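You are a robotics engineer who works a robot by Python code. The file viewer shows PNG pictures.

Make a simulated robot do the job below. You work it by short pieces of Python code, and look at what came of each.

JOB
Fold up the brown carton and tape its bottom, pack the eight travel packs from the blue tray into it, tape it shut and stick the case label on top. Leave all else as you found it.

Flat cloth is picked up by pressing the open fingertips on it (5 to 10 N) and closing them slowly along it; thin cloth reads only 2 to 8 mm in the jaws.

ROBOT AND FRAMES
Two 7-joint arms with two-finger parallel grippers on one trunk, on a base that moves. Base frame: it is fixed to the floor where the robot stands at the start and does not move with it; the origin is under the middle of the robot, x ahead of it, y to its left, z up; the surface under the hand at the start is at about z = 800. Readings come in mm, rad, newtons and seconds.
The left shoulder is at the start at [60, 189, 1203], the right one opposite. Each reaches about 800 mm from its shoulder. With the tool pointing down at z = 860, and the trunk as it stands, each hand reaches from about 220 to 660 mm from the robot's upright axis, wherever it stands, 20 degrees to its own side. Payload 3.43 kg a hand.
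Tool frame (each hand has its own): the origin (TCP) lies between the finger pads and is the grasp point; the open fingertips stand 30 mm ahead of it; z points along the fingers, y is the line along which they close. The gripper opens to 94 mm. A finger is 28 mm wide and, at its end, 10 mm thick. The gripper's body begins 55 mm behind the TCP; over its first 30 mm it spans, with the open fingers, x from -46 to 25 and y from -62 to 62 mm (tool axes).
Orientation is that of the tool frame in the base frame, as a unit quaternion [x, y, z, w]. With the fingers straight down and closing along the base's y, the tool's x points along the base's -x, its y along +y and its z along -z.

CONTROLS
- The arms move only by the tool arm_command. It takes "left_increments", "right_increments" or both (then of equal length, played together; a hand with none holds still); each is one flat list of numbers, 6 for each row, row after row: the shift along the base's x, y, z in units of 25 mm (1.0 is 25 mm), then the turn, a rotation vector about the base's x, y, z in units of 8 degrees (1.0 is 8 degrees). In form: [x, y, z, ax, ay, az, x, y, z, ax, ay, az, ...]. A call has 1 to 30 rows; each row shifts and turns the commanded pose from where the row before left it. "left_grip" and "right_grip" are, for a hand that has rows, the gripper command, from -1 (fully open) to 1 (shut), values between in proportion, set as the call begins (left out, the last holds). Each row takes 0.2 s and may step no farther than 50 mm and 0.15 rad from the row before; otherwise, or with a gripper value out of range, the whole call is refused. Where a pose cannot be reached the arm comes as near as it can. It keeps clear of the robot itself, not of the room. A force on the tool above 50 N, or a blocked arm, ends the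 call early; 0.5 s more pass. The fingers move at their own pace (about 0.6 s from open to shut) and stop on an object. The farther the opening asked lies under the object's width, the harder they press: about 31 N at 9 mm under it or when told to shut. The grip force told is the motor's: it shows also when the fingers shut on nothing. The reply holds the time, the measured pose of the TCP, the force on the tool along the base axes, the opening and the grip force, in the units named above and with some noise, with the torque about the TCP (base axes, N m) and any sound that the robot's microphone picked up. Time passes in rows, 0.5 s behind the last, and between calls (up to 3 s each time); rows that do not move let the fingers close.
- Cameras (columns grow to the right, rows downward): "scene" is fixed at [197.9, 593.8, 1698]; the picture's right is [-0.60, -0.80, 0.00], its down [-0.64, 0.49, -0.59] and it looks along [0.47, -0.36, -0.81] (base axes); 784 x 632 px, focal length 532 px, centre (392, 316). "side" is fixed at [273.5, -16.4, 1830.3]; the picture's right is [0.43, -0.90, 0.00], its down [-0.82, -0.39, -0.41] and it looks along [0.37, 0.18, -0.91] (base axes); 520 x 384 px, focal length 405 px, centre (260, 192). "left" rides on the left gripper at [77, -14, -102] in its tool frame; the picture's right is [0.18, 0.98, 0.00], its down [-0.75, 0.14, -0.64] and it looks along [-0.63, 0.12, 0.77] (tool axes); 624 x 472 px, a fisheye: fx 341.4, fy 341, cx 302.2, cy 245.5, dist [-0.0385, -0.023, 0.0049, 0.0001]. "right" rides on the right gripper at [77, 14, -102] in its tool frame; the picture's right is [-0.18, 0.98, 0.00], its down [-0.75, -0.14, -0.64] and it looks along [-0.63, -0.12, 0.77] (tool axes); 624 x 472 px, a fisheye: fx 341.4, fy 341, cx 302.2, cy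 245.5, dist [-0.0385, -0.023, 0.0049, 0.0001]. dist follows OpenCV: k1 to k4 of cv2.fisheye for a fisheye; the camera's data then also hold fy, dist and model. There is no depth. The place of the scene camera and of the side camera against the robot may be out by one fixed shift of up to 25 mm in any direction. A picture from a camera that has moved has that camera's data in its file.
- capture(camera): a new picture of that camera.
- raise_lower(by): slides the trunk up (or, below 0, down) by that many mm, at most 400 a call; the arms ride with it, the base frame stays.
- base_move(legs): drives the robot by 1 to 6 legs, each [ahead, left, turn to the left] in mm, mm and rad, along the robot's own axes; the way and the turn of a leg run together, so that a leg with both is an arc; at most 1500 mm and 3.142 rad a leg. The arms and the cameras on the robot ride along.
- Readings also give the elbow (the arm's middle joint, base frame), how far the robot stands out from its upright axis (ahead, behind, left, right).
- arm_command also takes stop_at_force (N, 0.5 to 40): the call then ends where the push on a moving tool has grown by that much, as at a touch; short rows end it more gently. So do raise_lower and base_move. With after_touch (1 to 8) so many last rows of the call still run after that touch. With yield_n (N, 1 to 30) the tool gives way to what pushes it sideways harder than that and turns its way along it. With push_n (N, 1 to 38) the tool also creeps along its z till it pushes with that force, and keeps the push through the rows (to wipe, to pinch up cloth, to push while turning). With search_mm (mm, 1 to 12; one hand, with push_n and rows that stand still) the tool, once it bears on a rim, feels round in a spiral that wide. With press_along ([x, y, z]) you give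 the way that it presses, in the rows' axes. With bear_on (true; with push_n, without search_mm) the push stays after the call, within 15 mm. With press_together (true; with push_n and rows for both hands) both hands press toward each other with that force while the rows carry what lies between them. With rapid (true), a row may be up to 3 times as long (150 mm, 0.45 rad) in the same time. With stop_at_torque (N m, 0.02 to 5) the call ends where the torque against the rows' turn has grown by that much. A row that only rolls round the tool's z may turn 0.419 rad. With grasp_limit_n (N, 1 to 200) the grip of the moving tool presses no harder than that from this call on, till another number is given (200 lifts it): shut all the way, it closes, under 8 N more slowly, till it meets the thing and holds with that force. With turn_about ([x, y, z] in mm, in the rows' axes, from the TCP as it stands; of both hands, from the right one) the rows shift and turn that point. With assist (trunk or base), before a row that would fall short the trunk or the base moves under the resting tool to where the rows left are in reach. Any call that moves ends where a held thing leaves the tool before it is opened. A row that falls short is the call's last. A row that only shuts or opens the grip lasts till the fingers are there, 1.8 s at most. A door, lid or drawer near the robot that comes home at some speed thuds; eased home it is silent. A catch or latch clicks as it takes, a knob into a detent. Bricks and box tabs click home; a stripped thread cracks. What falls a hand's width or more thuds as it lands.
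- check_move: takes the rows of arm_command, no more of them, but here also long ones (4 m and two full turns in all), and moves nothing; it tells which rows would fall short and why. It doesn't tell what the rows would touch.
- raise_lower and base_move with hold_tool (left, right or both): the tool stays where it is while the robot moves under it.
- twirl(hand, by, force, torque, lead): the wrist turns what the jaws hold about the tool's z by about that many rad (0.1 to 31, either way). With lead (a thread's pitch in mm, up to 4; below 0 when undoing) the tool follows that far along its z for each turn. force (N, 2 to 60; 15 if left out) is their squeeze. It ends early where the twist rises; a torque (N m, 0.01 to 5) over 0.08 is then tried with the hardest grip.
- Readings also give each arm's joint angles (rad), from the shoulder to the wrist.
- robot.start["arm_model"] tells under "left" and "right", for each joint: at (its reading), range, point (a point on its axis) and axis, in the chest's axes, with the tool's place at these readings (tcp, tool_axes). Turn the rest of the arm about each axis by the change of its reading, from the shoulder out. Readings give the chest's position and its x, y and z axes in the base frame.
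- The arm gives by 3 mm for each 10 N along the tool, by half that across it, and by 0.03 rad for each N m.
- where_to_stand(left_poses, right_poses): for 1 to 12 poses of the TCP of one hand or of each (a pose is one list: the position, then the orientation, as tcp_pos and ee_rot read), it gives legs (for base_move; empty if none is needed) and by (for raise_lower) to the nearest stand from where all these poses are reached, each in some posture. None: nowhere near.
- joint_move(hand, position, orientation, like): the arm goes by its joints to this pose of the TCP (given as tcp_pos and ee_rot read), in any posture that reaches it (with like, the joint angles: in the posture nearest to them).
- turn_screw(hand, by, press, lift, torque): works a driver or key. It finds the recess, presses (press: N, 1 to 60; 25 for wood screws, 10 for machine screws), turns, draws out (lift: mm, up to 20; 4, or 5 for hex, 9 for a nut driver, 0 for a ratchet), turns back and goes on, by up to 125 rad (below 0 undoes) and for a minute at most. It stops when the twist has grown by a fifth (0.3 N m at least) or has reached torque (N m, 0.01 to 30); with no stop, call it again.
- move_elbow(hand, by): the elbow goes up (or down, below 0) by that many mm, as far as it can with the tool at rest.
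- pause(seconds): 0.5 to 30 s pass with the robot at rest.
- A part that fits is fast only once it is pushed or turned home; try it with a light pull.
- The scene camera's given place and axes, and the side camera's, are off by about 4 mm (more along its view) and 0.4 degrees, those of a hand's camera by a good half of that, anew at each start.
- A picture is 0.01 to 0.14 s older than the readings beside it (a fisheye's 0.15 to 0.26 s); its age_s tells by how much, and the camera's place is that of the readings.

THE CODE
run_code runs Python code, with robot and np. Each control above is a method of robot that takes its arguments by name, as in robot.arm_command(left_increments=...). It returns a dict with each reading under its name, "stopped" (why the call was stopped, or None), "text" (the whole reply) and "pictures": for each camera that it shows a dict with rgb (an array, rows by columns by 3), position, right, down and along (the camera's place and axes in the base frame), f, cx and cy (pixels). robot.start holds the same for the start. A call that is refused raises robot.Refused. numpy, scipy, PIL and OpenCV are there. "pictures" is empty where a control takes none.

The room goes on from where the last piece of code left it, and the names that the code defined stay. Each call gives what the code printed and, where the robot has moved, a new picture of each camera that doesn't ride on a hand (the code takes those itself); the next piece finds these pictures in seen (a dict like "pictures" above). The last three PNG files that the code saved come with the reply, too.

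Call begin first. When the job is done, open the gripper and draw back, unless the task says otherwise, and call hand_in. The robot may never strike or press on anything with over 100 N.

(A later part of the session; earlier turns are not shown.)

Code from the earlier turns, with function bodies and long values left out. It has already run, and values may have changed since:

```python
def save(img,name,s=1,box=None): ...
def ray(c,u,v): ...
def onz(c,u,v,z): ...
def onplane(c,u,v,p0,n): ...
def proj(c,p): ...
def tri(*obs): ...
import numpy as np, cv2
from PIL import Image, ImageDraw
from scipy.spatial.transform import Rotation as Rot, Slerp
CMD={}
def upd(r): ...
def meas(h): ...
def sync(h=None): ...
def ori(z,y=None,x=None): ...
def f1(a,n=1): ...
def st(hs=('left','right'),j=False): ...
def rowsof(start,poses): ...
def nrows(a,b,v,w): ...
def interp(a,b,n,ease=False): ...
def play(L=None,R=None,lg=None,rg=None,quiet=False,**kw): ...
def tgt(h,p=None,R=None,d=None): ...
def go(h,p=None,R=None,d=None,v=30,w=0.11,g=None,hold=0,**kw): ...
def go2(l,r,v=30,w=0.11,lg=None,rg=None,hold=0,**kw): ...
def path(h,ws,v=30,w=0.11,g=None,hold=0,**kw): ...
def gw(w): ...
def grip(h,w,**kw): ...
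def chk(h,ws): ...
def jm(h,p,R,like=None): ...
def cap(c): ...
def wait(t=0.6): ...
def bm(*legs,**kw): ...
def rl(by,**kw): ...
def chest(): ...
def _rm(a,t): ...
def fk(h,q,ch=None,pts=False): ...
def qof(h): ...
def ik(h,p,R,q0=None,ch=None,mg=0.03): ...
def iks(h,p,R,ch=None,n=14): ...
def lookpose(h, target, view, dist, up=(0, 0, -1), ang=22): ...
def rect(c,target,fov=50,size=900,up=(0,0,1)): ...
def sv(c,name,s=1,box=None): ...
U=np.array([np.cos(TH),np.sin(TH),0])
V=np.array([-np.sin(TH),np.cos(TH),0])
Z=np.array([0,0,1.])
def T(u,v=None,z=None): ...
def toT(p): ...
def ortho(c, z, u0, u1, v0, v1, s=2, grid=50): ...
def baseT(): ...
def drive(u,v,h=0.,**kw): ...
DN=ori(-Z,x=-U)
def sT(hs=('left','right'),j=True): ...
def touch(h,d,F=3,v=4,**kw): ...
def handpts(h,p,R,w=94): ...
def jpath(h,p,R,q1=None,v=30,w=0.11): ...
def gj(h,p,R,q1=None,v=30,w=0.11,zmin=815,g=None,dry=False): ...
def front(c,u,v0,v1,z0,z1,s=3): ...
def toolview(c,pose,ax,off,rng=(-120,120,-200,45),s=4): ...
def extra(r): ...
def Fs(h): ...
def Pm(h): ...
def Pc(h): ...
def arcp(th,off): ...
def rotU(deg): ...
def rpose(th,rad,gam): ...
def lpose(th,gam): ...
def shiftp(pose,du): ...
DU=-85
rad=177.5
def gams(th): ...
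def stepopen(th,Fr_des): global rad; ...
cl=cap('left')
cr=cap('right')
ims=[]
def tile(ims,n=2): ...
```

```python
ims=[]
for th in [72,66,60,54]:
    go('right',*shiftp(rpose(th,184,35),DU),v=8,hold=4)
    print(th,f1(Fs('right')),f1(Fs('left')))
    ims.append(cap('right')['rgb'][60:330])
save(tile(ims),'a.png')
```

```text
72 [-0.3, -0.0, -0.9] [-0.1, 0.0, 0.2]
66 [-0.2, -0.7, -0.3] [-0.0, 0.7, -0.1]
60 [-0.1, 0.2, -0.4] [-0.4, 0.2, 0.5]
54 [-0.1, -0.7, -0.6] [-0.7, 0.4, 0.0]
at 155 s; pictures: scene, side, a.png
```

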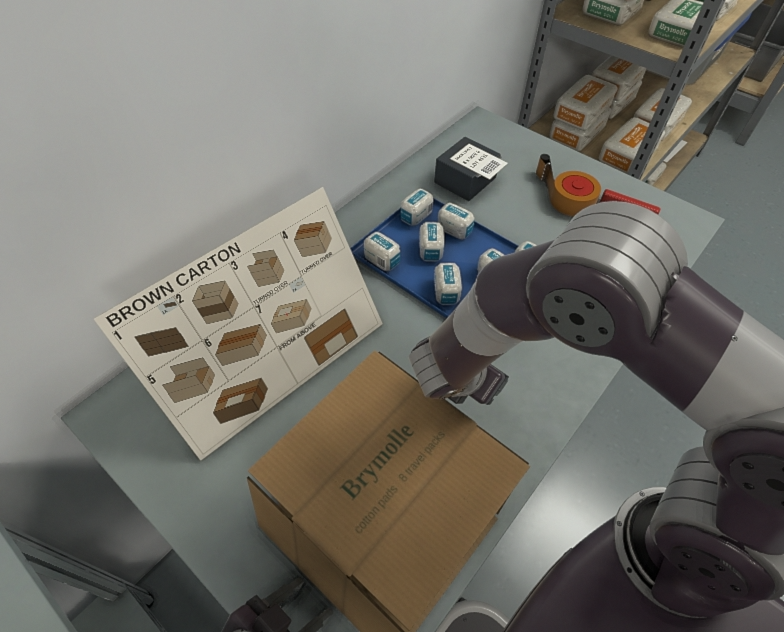

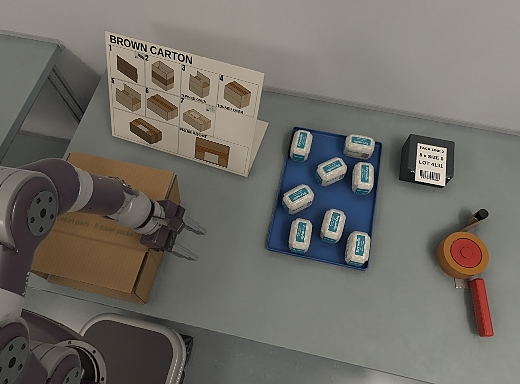

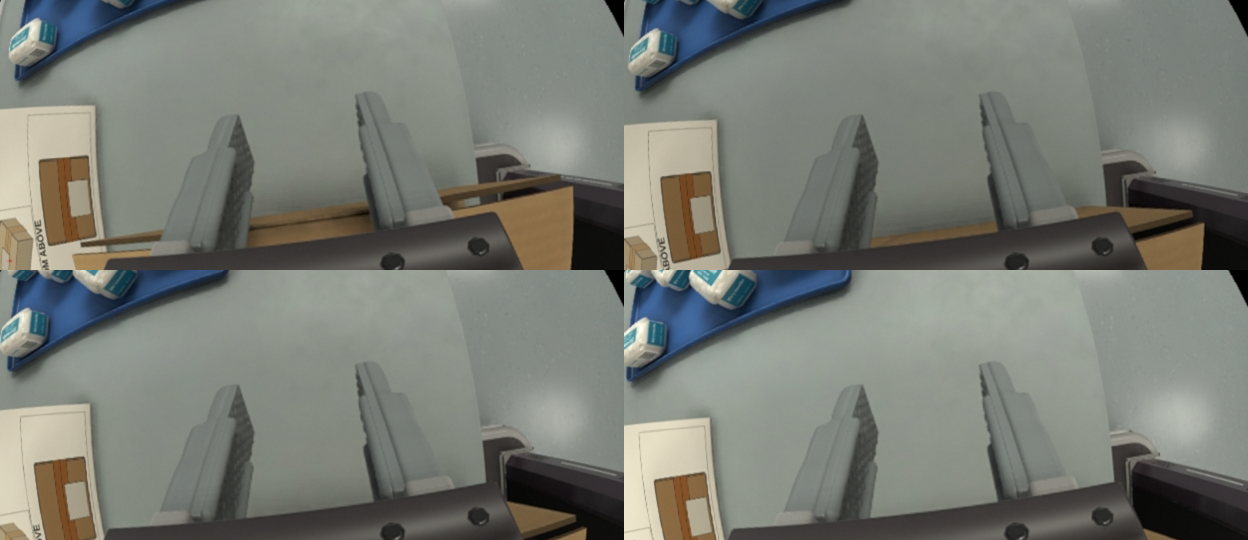

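```python
go('left',d=V*35+Z*5,v=10)
for th in [62,70,78]: go('right',*shiftp(rpose(th,182 if th<78 else 181,35),DU),v=10)
rad=180.3
for th in [84,92,100,106,112,117,121]:
    r=go('right',*shiftp(rpose(th,rad,35 if th<112 else 33),DU),v=8,hold=4)
    F=Fs('right');t=np.radians(th);Fr=-F[1]*np.cos(t)+F[2]*np.sin(t);Ft=-F[1]*np.sin(t)-F[2]*np.cos(t)
    print(th,'rad %.1f Fr %.1f Ft %.1f'%(rad,Fr,Ft),f1(Pm('right')-Pc('right')),f1(F),f1(Fs('left')))
    rad+=np.clip((Fr-2)*0.25,-1,1)
cl=cap('left');cr=cap('right');save(np.hstack([cl['rgb'],cr['rgb']]),'a.png')
```

```text
84 rad 180.3 Fr 0.2 Ft 0.2 [-1.0, 0.4, -1.3] [-0.0, -0.2, 0.2] [-0.6, 0.1, 0.0]
92 rad 179.9 Fr -0.3 Ft 0.9 [-0.8, 1.4, -2.0] [-0.2, -0.9, -0.3] [-0.5, 0.3, 0.3]
100 rad 179.3 Fr 0.9 Ft -0.4 [-0.7, -0.4, -1.1] [0.1, 0.6, 0.8] [0.4, -0.2, 0.3]
106 rad 179.0 Fr 0.8 Ft 0.9 [-0.9, 0.0, -1.7] [-0.0, -0.6, 1.0] [0.3, 0.3, 0.0]
112 rad 178.7 Fr 1.2 Ft 0.8 [-1.1, -0.2, -0.8] [0.3, -0.3, 1.4] [0.6, 0.1, 0.1]
117 rad 178.5 Fr 0.1 Ft -0.2 [-0.5, -0.3, -1.5] [-0.9, 0.2, 0.0] [0.2, 0.3, -0.2]
121 rad 178.0 Fr -0.1 Ft -0.0 [0.0, 0.2, -2.0] [-0.4, -0.0, -0.1] [0.5, 0.7, 0.6]
at 170 s; pictures: scene, side, a.png
```

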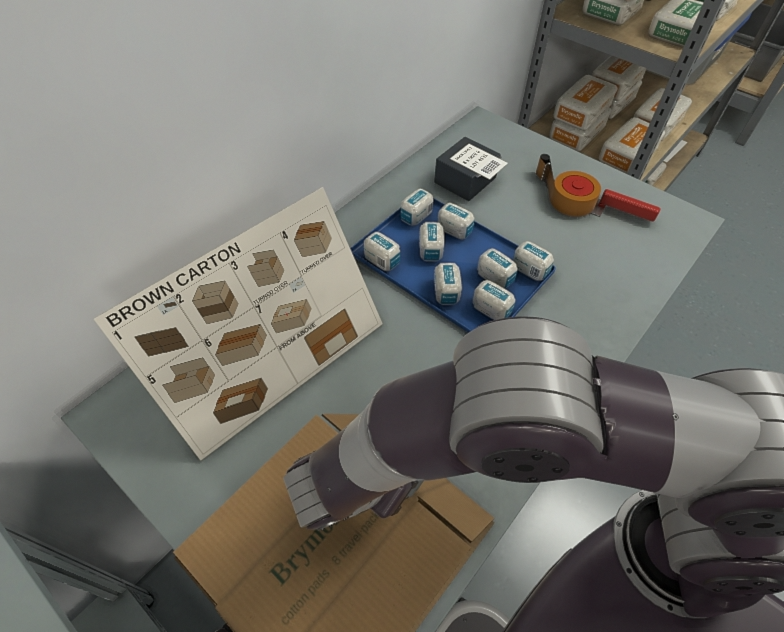

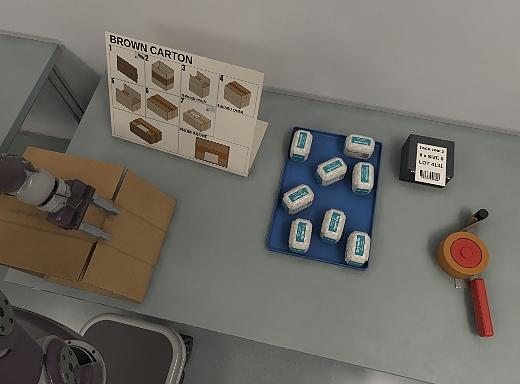

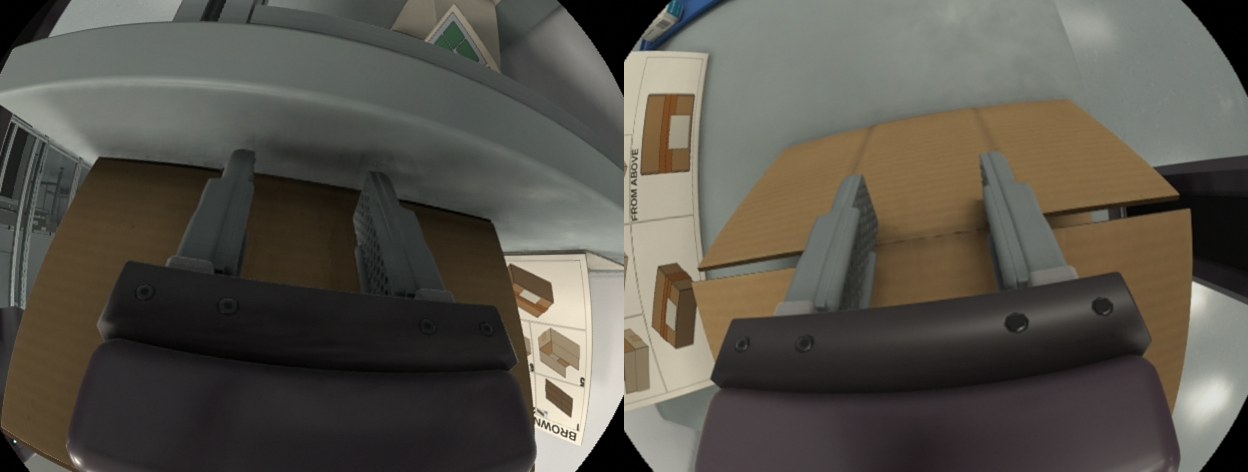

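```python
ps=[shiftp(rpose(th,np.interp(th,[80,100,121],[186,183,179]),35),DU) for th in range(118,76,-3)]
play(R=ps)
go('right',d=T(0,-40,40),v=10)
go('left',d=T(0,20,100),v=20)
sT()
cl=cap('left');cr=cap('right');save(np.hstack([cl['rgb'],cr['rgb']]),'a.png')
```

```text
L uvz [492.7, 594.9, 936.9] err [2.7, 2.2, -0.7] 0.4deg F [0.4, -0.5, -0.2] T [-0.01, 0.02, -0.01] w 49.8 g 0.1 q [0.41, 0.37, 1.19, 1.26, 0.95, 0.97, -2.79]
R uvz [489.3, 167.6, 1048.8] err [-0.7, -0.8, -1.5] 0.1deg F [0.2, -0.0, 0.3] T [0.01, -0.00, -0.01] w 49.6 g 0.1 q [-0.17, 0.02, 0.88, 1.74, -0.87, 0.83, -0.70]
at 176 s; pictures: scene, side, a.png
```

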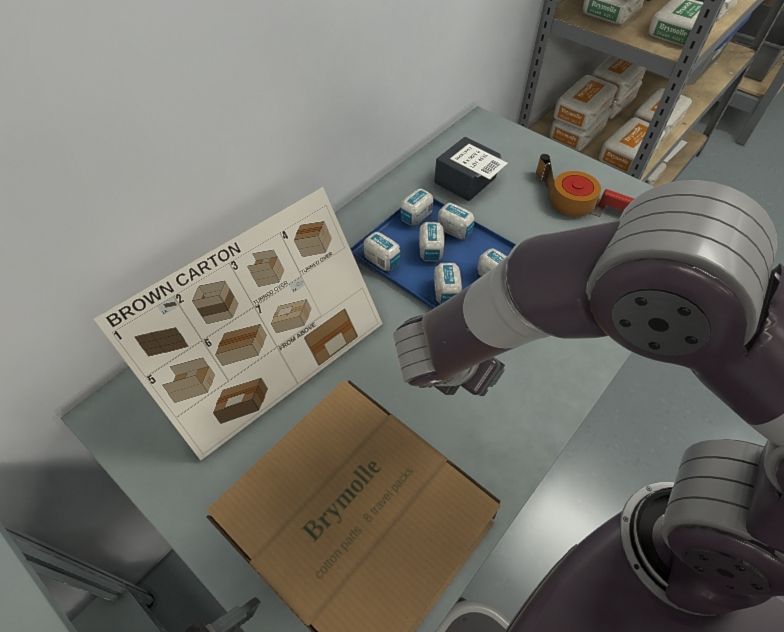

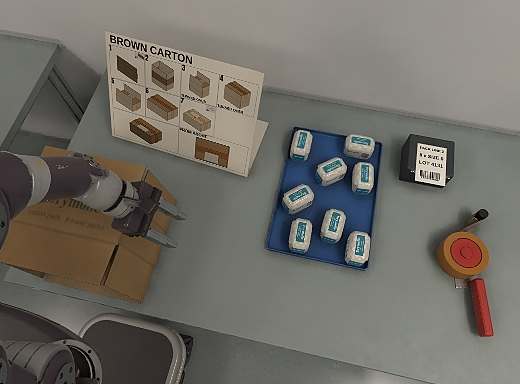

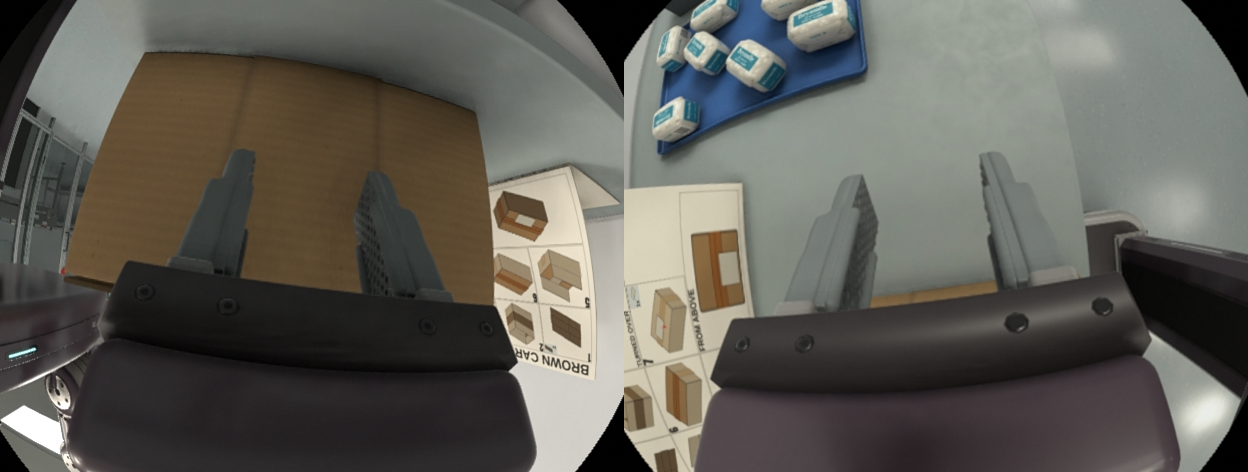

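```python
go('left',d=T(0,20,80));go('right',d=T(0,0,20))
drive(-110,425);drive(-110,378)
sT()
FW=ori(U,x=-Z)
for h,v in(('left',510),('right',250)):
    print(h,[f1(q,2) for q in iks(h,T(270,v,930),FW)])
    print(h,[f1(q,2) for q in iks(h,T(395,v,890),FW)])
```

```text
base [-192.5, 394.6, 0.211]
baseT [-104.764, 426.368, -0.002]
base [-184.4, 341.4, 0.214]
baseT [-108.089, 372.658, 0.001]
L uvz [260.6, 566.6, 1016.0] err [0.0, 0.0, 0.0] 0.0deg F [-0.4, -0.2, 0.5] T [-0.00, 0.04, 0.04] w 49.8 g 0.0 q [0.46, 0.50, 0.49, 1.84, 0.91, 0.98, -2.81]
R uvz [258.6, 120.2, 1068.5] err [0.0, 0.0, 0.0] 0.0deg F [0.6, 0.3, 0.3] T [-0.01, 0.01, 0.00] w 49.6 g 0.1 q [-0.17, -0.01, 0.83, 1.76, -0.83, 0.87, -0.75]
left ['[-0.43, 0.80, 1.47, 1.32, 0.47, -1.98, 0.20]']
left ['[-0.22, 1.16, 0.93, 1.26, 0.22, -1.77, 0.05]']
right ['[-0.51, 0.85, 1.38, 1.38, 0.57, -1.98, 0.24]']
right ['[-0.26, 1.16, 0.92, 1.26, 0.27, -1.76, 0.05]']
at 181 s; pictures: scene, side
```

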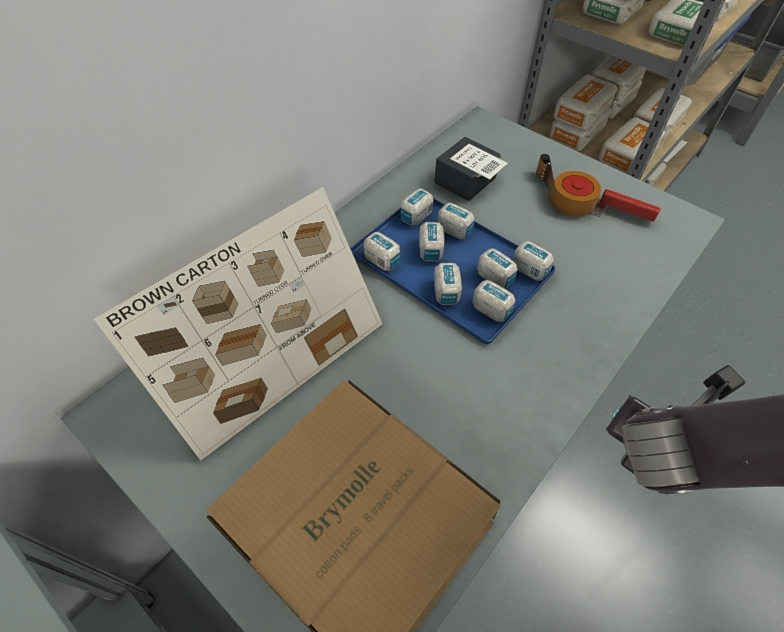

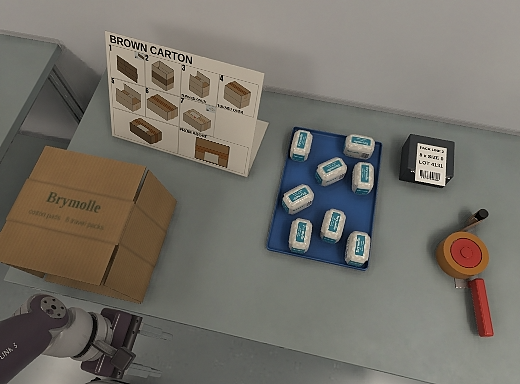

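```python
def pitchR(a,x0=None): 
    a=np.radians(a);return ori(T(np.sin(a),0,-np.cos(a)),y=V)
rl(-60)
drive(-170,372)
sT()
gj('left',T(215,561,1000),DN,q1=[0,0.3,0.3,2,0,0.5,0]);gj('right',T(215,183,1000),DN,q1=[0,0.3,0.3,2,0,0.5,0]);sT()
go2((T(240,561,930),pitchR(60)),(T(240,183,930),pitchR(60)),lg=-1,rg=-1);sT()
go2((T(235,490,900),pitchR(60)),(T(235,260,900),pitchR(60)));sT()
cl=cap('left');cr=cap('right');save(np.hstack([cl['rgb'][::-1,::-1],cr['rgb'][::-1,::-1]]),'a.png',1.3)
```

```text
chest [-184.6, 345.0, 1150.9]
base [-246.6, 333.8, 0.207]
baseT [-170.491, 378.374, -0.006]
L uvz [199.3, 566.1, 956.0] err [0.0, 0.0, 0.0] 0.0deg F [-0.7, 0.1, -0.1] T [0.01, 0.02, -0.02] w 49.8 g 0.0 q [0.46, 0.51, 0.49, 1.84, 0.91, 0.98, -2.82]
R uvz [196.4, 120.5, 1008.9] err [0.0, 0.0, 0.0] 0.0deg F [-0.5, -0.8, -0.2] T [0.01, -0.01, 0.00] w 49.6 g 0.1 q [-0.17, -0.01, 0.84, 1.76, -0.84, 0.87, -0.74]
gj left 21 rows q1 [-0.00, 0.27, 0.30, 2.04, 0.00, 0.54, 0.01] hand box [97, 499, 907] [272, 729, 1135]
gj right 16 rows q1 [0.00, 0.27, 0.30, 2.03, -0.00, 0.54, -0.00] hand box [97, 85, 957] [274, 257, 1171]
L uvz [214.4, 560.6, 999.2] err [-0.6, -0.4, -0.8] 0.0deg F [-0.2, 0.2, -0.3] T [0.00, 0.00, 0.02] w 49.8 g 0.0 q [-0.01, 0.29, 0.25, 2.07, -0.00, 0.53, 0.01]
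R uvz [214.7, 183.0, 999.5] err [-0.3, -0.0, -0.5] 0.5deg F [1.0, 0.2, 0.0] T [-0.01, -0.02, 0.02] w 49.6 g 0.0 q [0.01, -0.03, 0.81, 1.70, -0.00, 0.67, -0.00]
L uvz [239.6, 561.0, 930.4] err [-0.4, 0.0, 0.4] 0.3deg F [-0.3, -0.3, -0.3] T [-0.04, 0.01, 0.01] w 93.9 g 0.1 q [-0.02, 0.29, 0.87, 2.23, 0.02, -1.29, 0.00]
R uvz [240.0, 182.8, 931.6] err [-0.0, -0.2, 1.6] 0.6deg F [0.0, 0.1, 0.3] T [0.03, -0.03, 0.04] w 94.1 g 0.0 q [0.01, 0.04, 1.14, 2.07, -0.01, -1.14, 0.00]
L uvz [235.2, 489.6, 899.5] err [0.2, -0.4, -0.5] 0.3deg F [1.4, 0.1, 0.5] T [0.03, -0.01, 0.00] w 93.9 g 0.0 q [-0.41, 0.44, 0.90, 2.10, 0.37, -1.32, 0.12]
R uvz [233.4, 259.5, 899.1] err [-1.6, -0.5, -0.9] 0.2deg F [-0.1, 0.0, -0.7] T [0.01, -0.00, 0.02] w 94.1 g 0.0 q [-0.42, 0.21, 1.19, 1.92, 0.39, -1.21, 0.07]
at 196 s; pictures: scene, side, a.png
```

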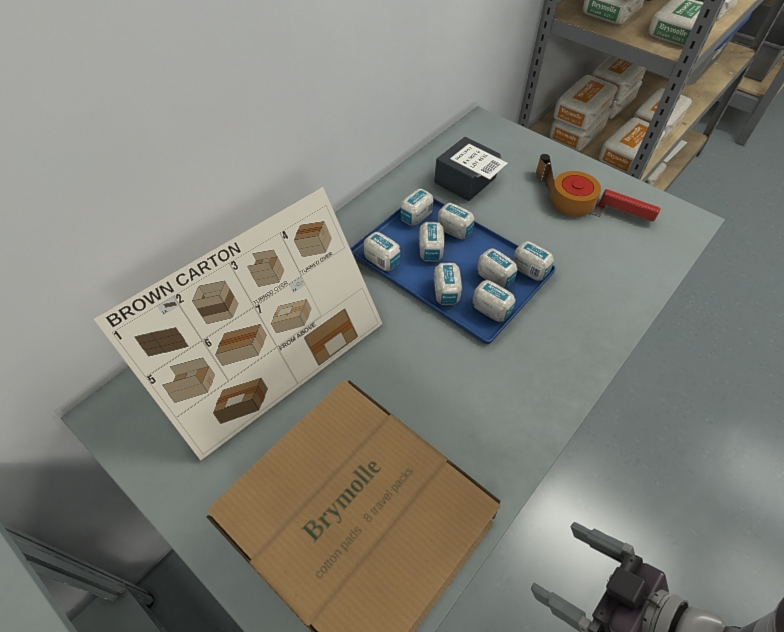

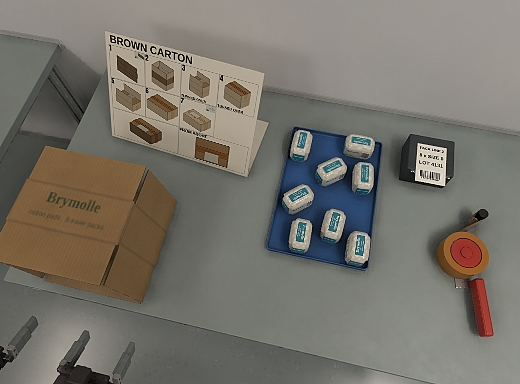

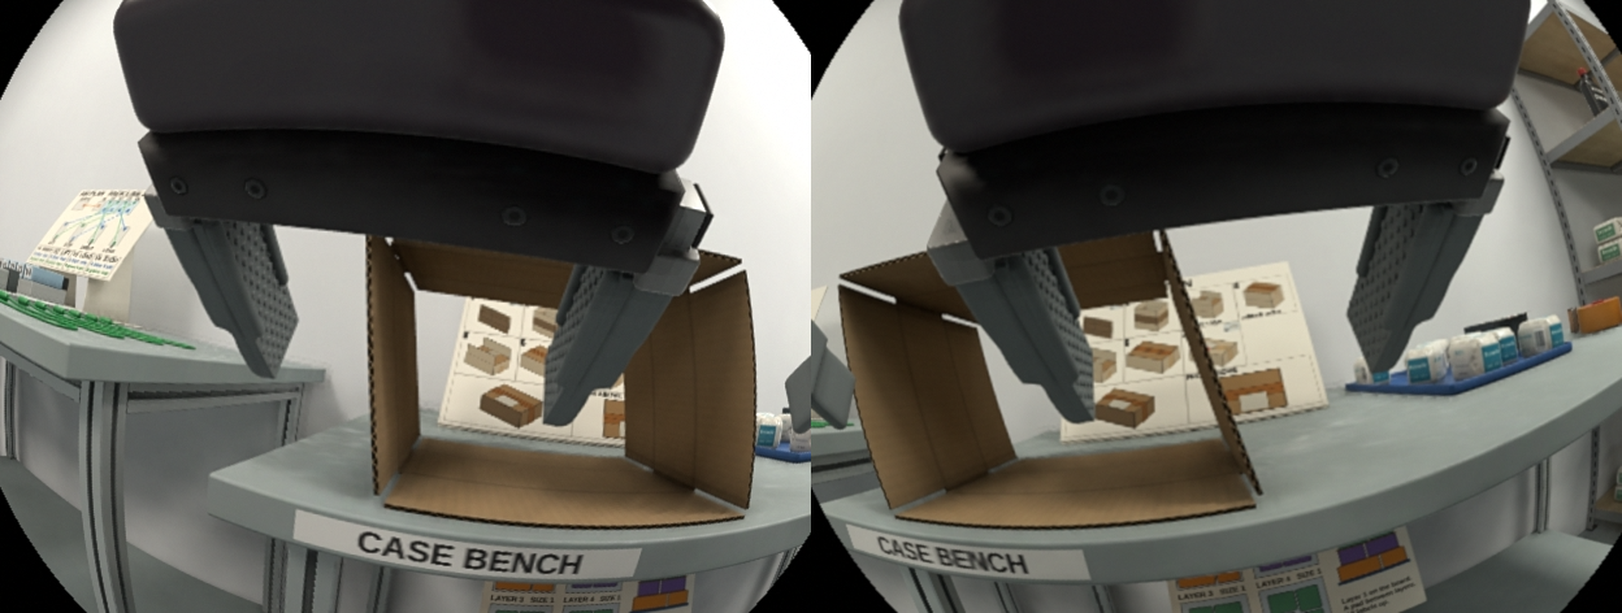

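```python
def frontg(c,u,v0,v1,z0,z1,s=3,grid=20):
    im=Image.fromarray(front(c,u,v0,v1,z0,z1,s));d=ImageDraw.Draw(im,'RGBA')
    for z in np.arange(np.ceil(z0/grid)*grid,z1,grid): d.line([(0,(z1-z)*s),(im.width,(z1-z)*s)],fill=(255,255,0,70));d.text((2,(z1-z)*s),'%d'%z,fill=(255,255,0,255))
    for v in np.arange(np.ceil(v0/grid)*grid,v1,grid): d.line([((v1-v)*s,0),((v1-v)*s,im.height)],fill=(255,255,0,70));d.text(((v1-v)*s+2,2),'%d'%v,fill=(255,255,0,255))
    return np.array(im)
def flipuv(x,y,s=1.3,right=False): return (623-(x/s-(624 if right else 0)),471-y/s)
for a,bb in [((384,505),(897,515)),((744,517),(1255,507)),((375,494),(891,508)),((749,507),(1260,494))]:
    p_,e_=tri((cl,*flipuv(*a)),(cr,*flipuv(*bb,right=True)));print(toT(p_),e_)
save(np.hstack([frontg(cl,352,420,600,780,1000),frontg(cr,352,180,360,780,1000)]),'a.png')
go('right',T(200,260,860),pitchR(25));sT('right')
c6=cap('right');sv(c6,'r.png',2)
save(c6['rgb'][::-1,::-1],'r.png',2)
```

```text
[356.9 504.2 800. ] [0.2 0.2]
[358.3 249.3 798.6] [1.2 1.2]
[358.9 510.7 804.8] [0.2 0.2]
[360.5 244.9 805.6] [1.2 1.2]
R uvz [198.0, 259.0, 858.9] err [-2.0, -1.0, -1.1] 0.1deg F [-0.0, -0.1, 0.0] T [-0.00, -0.01, 0.00] w 94.1 g 0.0 q [-0.32, 0.25, 0.91, 1.98, 0.32, -0.43, 0.00]
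at 198 s; pictures: scene, side, a.png, r.png
```

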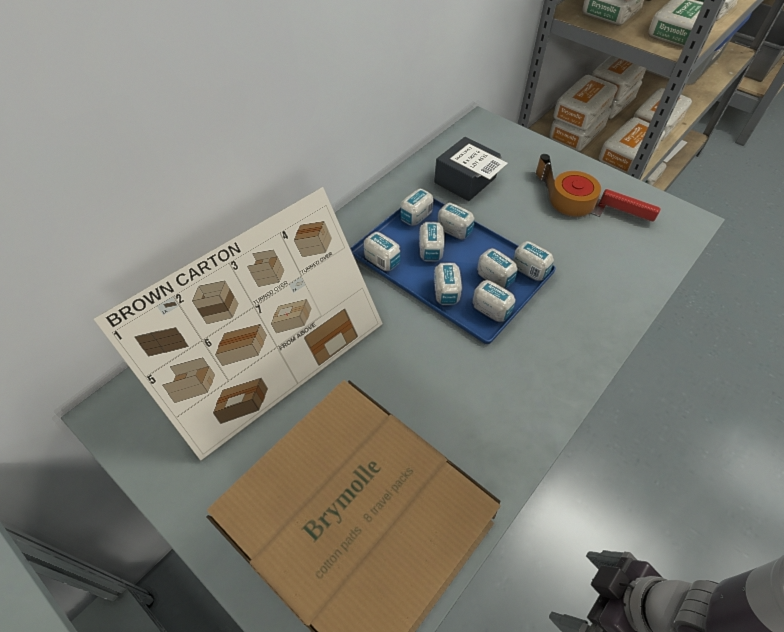

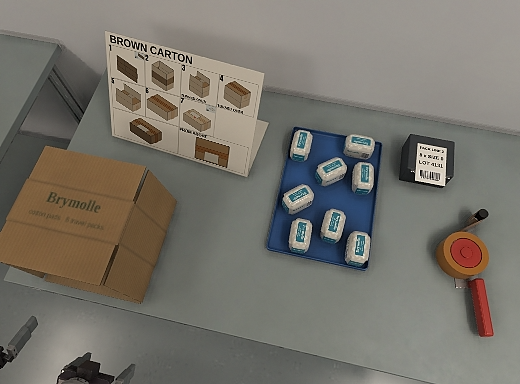

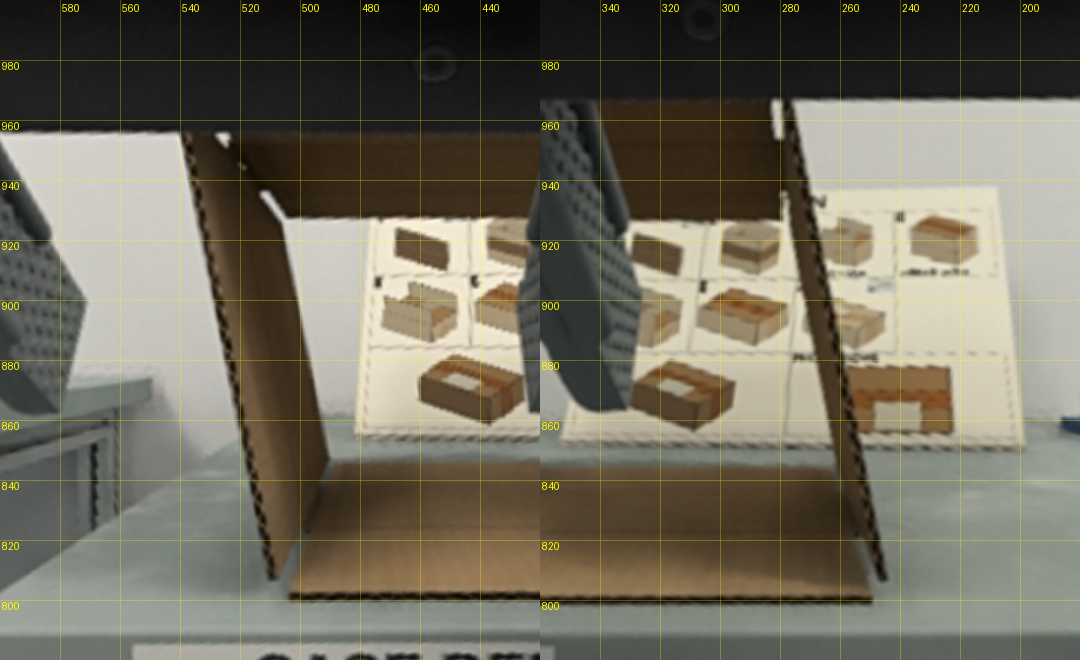

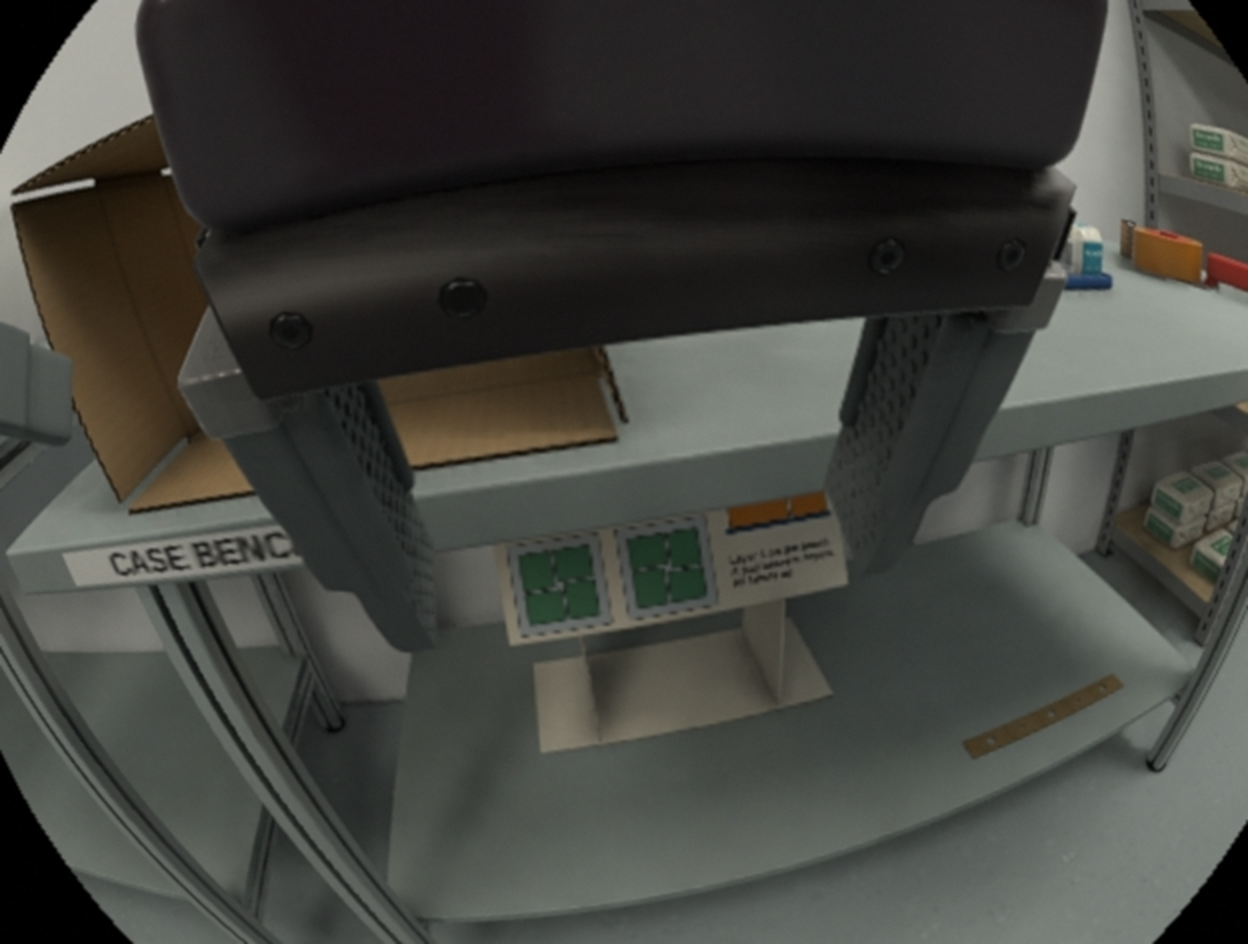

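```python
go('right',T(235,260,900),pitchR(60))
rl(40)
HL=131.7
def carry(c,alpha,bfrac=1.0,yaw=0.,tanpsi=0.13):
    # c: centre between the two flap creases (T frame); alpha: tube axis angle from straight down
    a=np.radians(alpha);Ry=Rot.from_rotvec(Z*np.radians(yaw));ax=T(np.sin(a),0,-np.cos(a));xx=T(-np.cos(a),0,-np.sin(a));out=[]
    b=np.arctan(np.sin(a)*tanpsi)*bfrac
    for s in(1,-1):
        z=np.cos(b)*ax-s*np.sin(b)*V;R=Ry*ori(z,x=xx)
        out.append((T(c)+Ry.apply(s*HL*V-45*z),R))
    return out
def lean(th):
    t=np.radians(th-90);out=[]
    for v0 in(508.6,245.2):
        out.append((T(402,v0+88.5*np.sin(t),801.5+88.5*np.cos(t)),rotU(-(th-90))*ori(U,x=-Z)))
    return out
print([toT(x[0]) for x in lean(101)],toT(lean(101)[0][1].apply([1,0,0])).round(2).tolist())
drive(-110,377)
go2(*[(p-U*110,R) for p,R in lean(101)],lg=gw(50),rg=gw(50));sT()
def cpath(alpha):
    a=np.radians(alpha);g=np.array([402,377,815+235*np.cos(a)+90*np.sin(a)]);return g+45*np.array([np.sin(a),0,-np.cos(a)])
ql,qr=qof('left'),qof('right')
for al in [90,75,60,45,30,15,0]:
    l,r=carry(cpath(al),al);ql,el=ik('left',*l,ql);qr,er=ik('right',*r,qr);print(al,f1(toT(l[0])),f1(ql,2),round(el,1),f1(qr,2),round(er,1))
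cl=cap('left');cr=cap('right');save(np.hstack([frontg(cl,358,440,600,790,960),frontg(cr,358,180,340,790,960)]),'a.png')
```

```text
chest [-244.4, 330.1, 1172.7]
[array([402. , 525.5, 888.4]), array([402. , 262.1, 888.4])] [-0.0, -0.19, -0.98]
base [-188.3, 344.8, 0.217]
baseT [-111.183, 376.805, 0.004]
L uvz [292.1, 523.2, 887.5] err [0.1, -2.3, -0.9] 0.5deg F [-0.2, 0.5, 0.3] T [-0.02, 0.00, -0.06] w 50.6 g 0.1 q [-0.28, 0.85, 1.26, 1.50, 0.31, -2.02, 0.33]
R uvz [292.6, 262.3, 887.7] err [0.6, 0.2, -0.7] 0.2deg F [0.3, -0.5, -0.6] T [0.00, 0.00, 0.00] w 49.8 g 0.0 q [-0.51, 0.75, 1.40, 1.36, 0.54, -1.89, -0.00]
90 [402.4, 514.5, 905.0] [-0.09, 0.82, 1.07, 1.39, -0.04, -1.71, -0.01] 0.0 [-0.11, 0.74, 1.22, 1.27, -0.02, -1.66, -0.00] 0.0
75 [402.3, 514.3, 962.7] [-0.09, 0.45, 0.96, 1.76, -0.04, -1.34, 0.03] 0.0 [-0.11, 0.35, 1.10, 1.66, -0.02, -1.29, 0.03] 0.0
60 [402.2, 513.7, 1010.3] [-0.10, 0.22, 0.76, 1.94, -0.04, -0.83, 0.08] 0.0 [-0.11, 0.12, 0.90, 1.85, -0.02, -0.78, 0.07] 0.0
45 [402.1, 512.8, 1044.7] [-0.10, 0.13, 0.57, 1.94, -0.07, -0.29, 0.14] 0.0 [-0.12, 0.05, 0.70, 1.85, -0.02, -0.25, 0.10] 0.0
30 [402.0, 511.6, 1063.4] [-0.11, 0.18, 0.43, 1.81, 0.06, 0.20, 0.03] 0.0 [-0.12, 0.11, 0.55, 1.73, 0.00, 0.22, 0.10] 0.0
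15 [402.0, 510.2, 1065.3] [-0.12, 0.32, 0.32, 1.62, 0.01, 0.61, 0.10] 0.0 [-0.12, 0.27, 0.43, 1.55, -0.00, 0.63, 0.13] 0.0
0 [402.0, 508.7, 1050.0] [-0.12, 0.75, -0.21, 1.68, 0.00, 0.93, 0.12] 0.5 [-0.13, 0.74, -0.21, 1.68, -0.00, 0.93, 0.13] 0.3
at 204 s; pictures: scene, side, a.png
```

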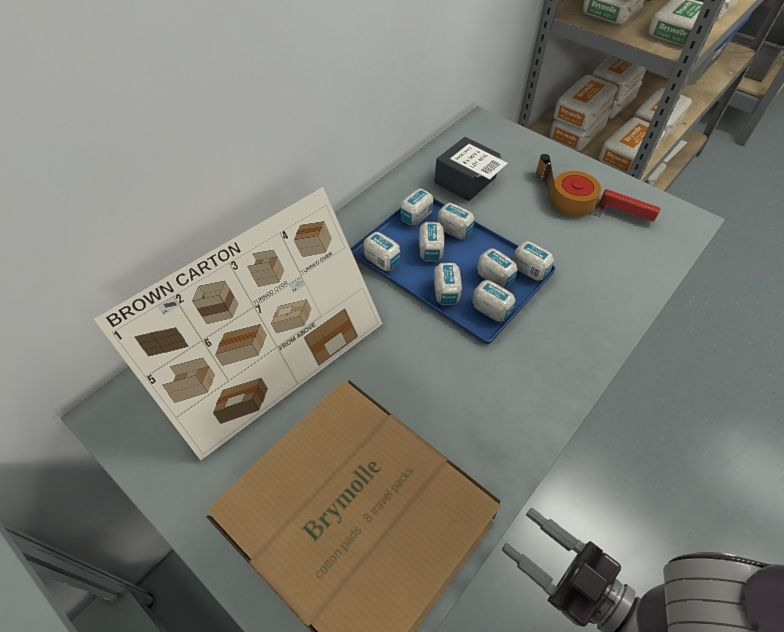

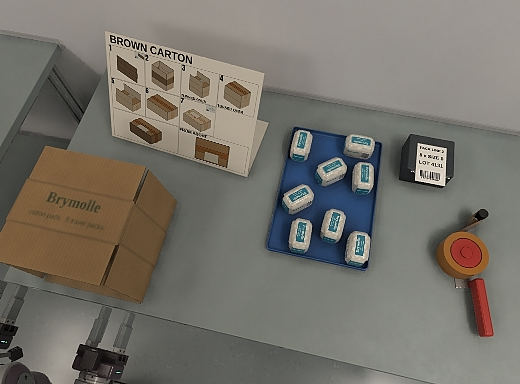

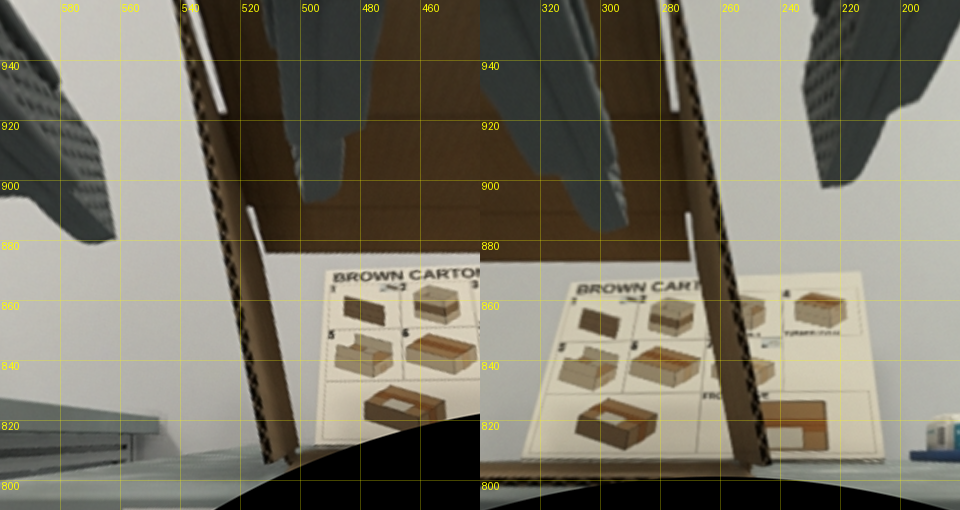

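```python
l,r_=lean(101)
go2((l[0]-U*50,l[1]),(r_[0]-U*50,r_[1]),v=15)
r=go2(l,r_,v=5,stop_at_force=6);sT()
if not r['stopped']:
    go2(l,r_,lg=gw(15),rg=gw(15),hold=2)
    go2(l,r_,lg=1,rg=1,hold=5);sT()
    for th in [97,93,90]: go2(*lean(th),v=4,hold=1)
    sT()
cl=cap('left');cr=cap('right');save(np.hstack([cl['rgb'][::-1,::-1],cr['rgb'][::-1,::-1]]),'a.png')
```

```text
L uvz [404.1, 524.8, 888.4] err [2.1, -0.6, 0.0] 0.4deg F [0.5, 0.5, 0.1] T [0.02, -0.04, 0.01] w 50.6 g 0.1 q [-0.16, 0.89, 1.05, 1.35, 0.16, -1.72, 0.21]
R uvz [402.8, 262.5, 887.8] err [0.8, 0.4, -0.6] 0.2deg F [0.5, -0.6, 0.2] T [-0.03, -0.00, -0.02] w 49.8 g 0.1 q [-0.30, 0.83, 1.18, 1.21, 0.31, -1.65, -0.17]
L uvz [402.6, 525.1, 888.0] err [0.6, -0.4, -0.4] 0.7deg F [0.1, 2.3, 1.3] T [0.04, -0.02, 0.05] w 7.0 g 30.7 q [-0.16, 0.90, 1.05, 1.35, 0.16, -1.72, 0.22]
R uvz [402.7, 263.1, 888.2] err [0.7, 1.1, -0.2] 0.3deg F [0.1, -2.5, 0.7] T [-0.03, 0.06, -0.16] w 7.3 g 31.1 q [-0.30, 0.83, 1.19, 1.21, 0.31, -1.65, -0.17]
L uvz [403.6, 508.2, 890.9] err [1.6, -0.4, 0.9] 0.5deg F [0.5, 3.5, 1.2] T [-0.04, 0.25, 0.14] w 7.0 g 31.4 q [-0.23, 0.89, 1.04, 1.35, 0.23, -1.71, 0.03]
R uvz [402.9, 244.9, 889.4] err [0.9, -0.3, -0.6] 0.3deg F [0.1, -2.1, -0.4] T [0.04, -0.21, -0.14] w 7.3 g 31.1 q [-0.24, 0.81, 1.20, 1.22, 0.25, -1.66, 0.02]
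at 213 s; pictures: scene, side, a.png
```

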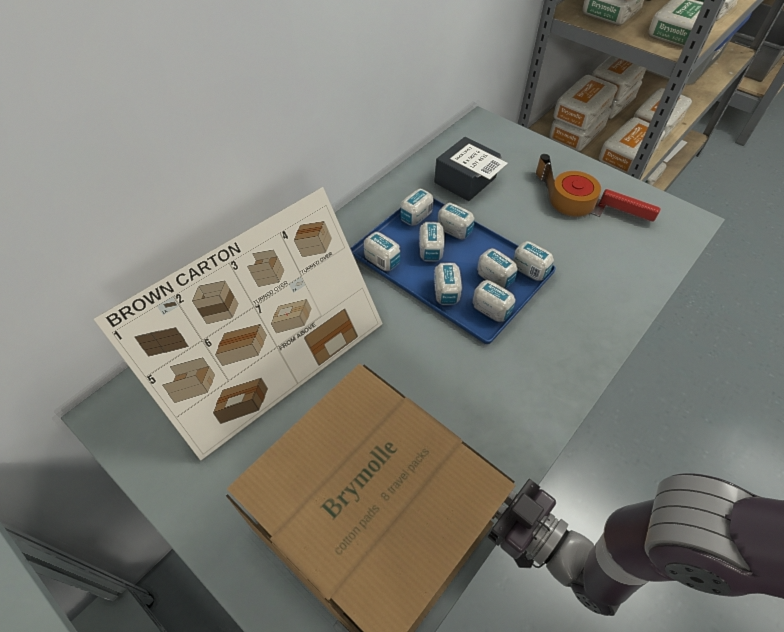

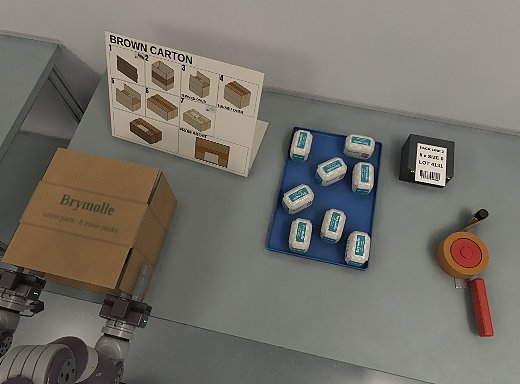

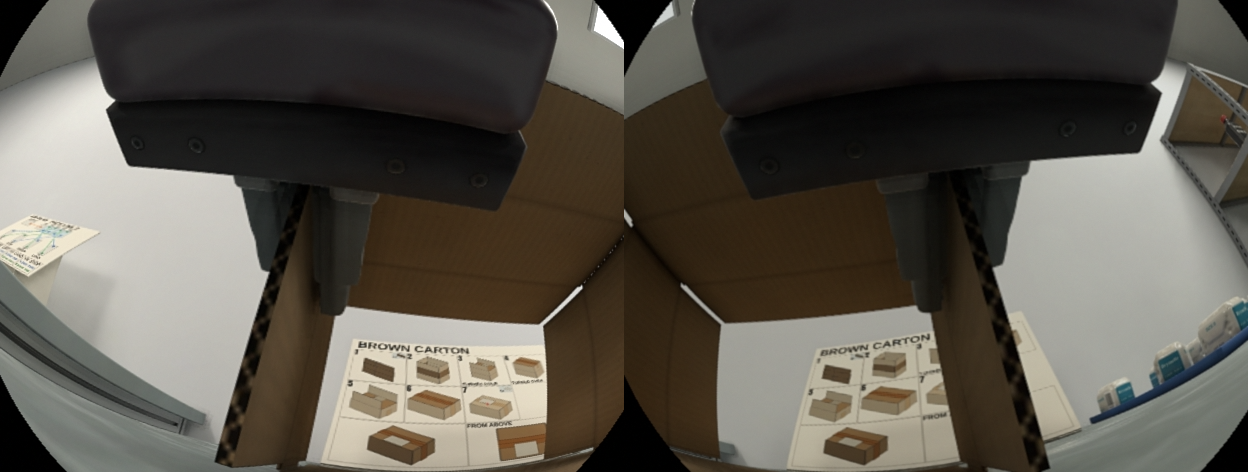

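```python
HL=132.2
go2(*carry([447,377,890],90,0),v=4)
go2(*carry([447,377,910],90,0),v=6,hold=4);sT()
cl=cap('left');cr=cap('right');save(np.hstack([cl['rgb'][::-1,::-1],cr['rgb'][::-1,::-1]]),'a.png')
```

```text
L uvz [402.7, 508.7, 909.4] err [0.7, -0.5, -0.6] 0.5deg F [-0.5, 1.0, -0.9] T [-0.03, 0.04, 0.10] w 7.0 g 30.6 q [-0.22, 0.81, 1.05, 1.42, 0.22, -1.70, 0.03]
R uvz [402.0, 244.3, 909.8] err [-0.0, -0.5, -0.2] 0.3deg F [-0.7, -1.8, -0.5] T [0.04, 0.12, -0.06] w 7.3 g 31.5 q [-0.23, 0.72, 1.22, 1.29, 0.24, -1.64, 0.02]
at 215 s; pictures: scene, side, a.png
```

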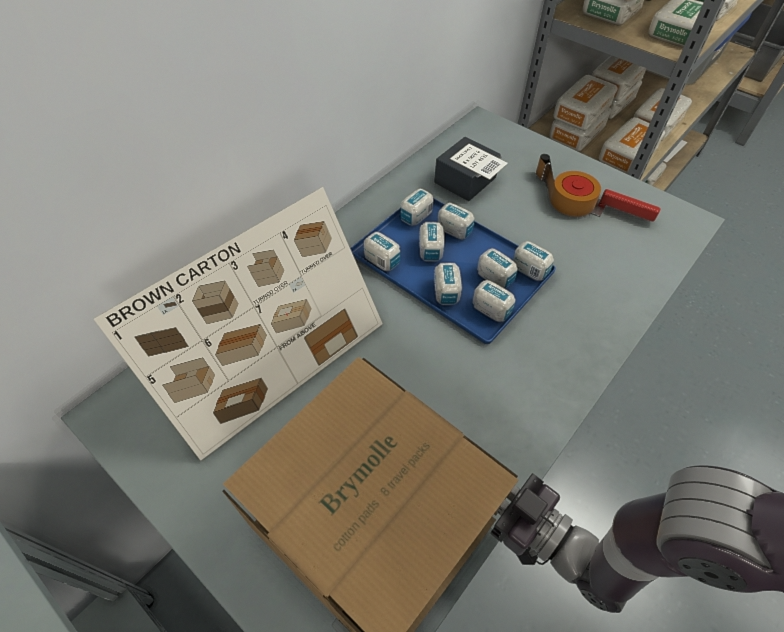

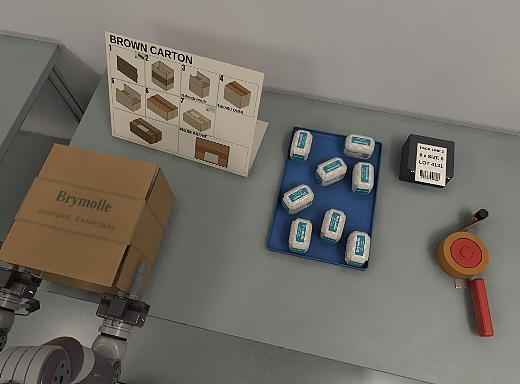

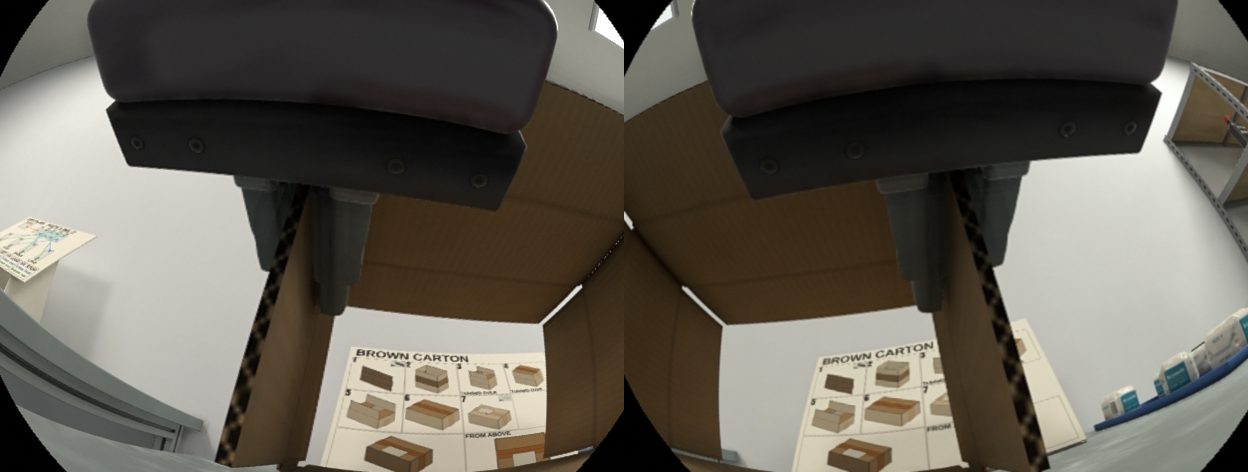

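```python
def shoulder(h): return fk(h,qof(h),pts=True)[2][0]
def carry2(c,alpha,bfrac=1.0):
    a=np.radians(alpha);ax=T(np.sin(a),0,-np.cos(a));xx=T(-np.cos(a),0,-np.sin(a));out=[]
    for h,s in(('left',1),('right',-1)):
        cr_=T(c)+s*HL*V;d=toT(cr_-SH[h]);b=np.arctan(np.sin(a)*d[1]/d[0])*bfrac
        z=np.cos(b)*ax+np.sin(b)*V
        out.append((cr_-45*z,ori(z,x=xx)))
    return out
SH={h:shoulder(h) for h in('left','right')}
def cpath(alpha,clear=22):
    a=np.radians(alpha);g=np.array([402,377,800+clear+235*np.cos(a)+90*np.sin(a)]);return g+45*np.array([np.sin(a),0,-np.cos(a)])
PP=[carry2(cpath(al),al,np.interp(al,[65,90],[1,0])) for al in np.arange(88,59,-2)]
r=play(L=[p[0] for p in PP],R=[p[1] for p in PP]);sT()
k=dict(CMD);r=upd(robot.raise_lower(by=60,hold_tool='both'));extra(r);sT()
PP=[carry2(cpath(al),al) for al in np.arange(58,-1,-2)]
r=play(L=[p[0] for p in PP],R=[p[1] for p in PP]);sT()
cl=cap('left');cr=cap('right');save(np.hstack([cl['rgb'][::-1,::-1],cr['rgb'][::-1,::-1]]),'a.png')
```

```text
L uvz [402.1, 512.0, 1016.8] err [-0.1, -1.4, -0.5] 0.2deg F [0.2, -0.2, -0.9] T [0.07, 0.14, 0.07] w 7.0 g 30.9 q [-0.12, 0.21, 0.77, 1.94, 0.01, -0.83, 0.05]
R uvz [402.0, 240.9, 1018.2] err [-0.2, 0.8, 0.9] 0.1deg F [0.6, -0.1, -0.6] T [-0.16, 0.00, -0.07] w 7.3 g 30.8 q [-0.12, 0.11, 0.92, 1.84, 0.00, -0.79, 0.06]
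  >> right hand out of reach, approached as far as the arm can: row 1
L uvz [402.5, 512.1, 1016.9] err [0.3, -1.3, -0.4] 0.2deg F [-0.7, 1.2, -0.9] T [0.15, 0.14, 0.10] w 7.0 g 30.4 q [-0.12, 0.39, 0.76, 1.90, 0.01, -0.96, 0.05]
R uvz [402.3, 241.1, 1017.7] err [0.1, 1.0, 0.4] 0.1deg F [0.5, -1.1, -1.1] T [-0.07, -0.04, -0.07] w 7.3 g 31.5 q [-0.12, 0.28, 0.93, 1.79, 0.00, -0.92, 0.06]
L uvz [401.2, 509.3, 1056.9] err [-0.8, 0.1, -0.1] 0.4deg F [-0.7, -0.0, -0.7] T [0.03, 0.03, 0.04] w 7.0 g 30.8 q [-0.12, 0.61, 0.26, 1.47, -0.01, 0.79, 0.12]
R uvz [405.1, 245.7, 1055.9] err [3.1, 0.9, -1.1] 0.4deg F [-1.1, -1.0, -0.7] T [-0.02, -0.05, -0.07] w 7.3 g 30.6 q [-0.13, 0.60, 0.30, 1.43, -0.01, 0.80, 0.14]
at 228 s; pictures: scene, side, a.png
```

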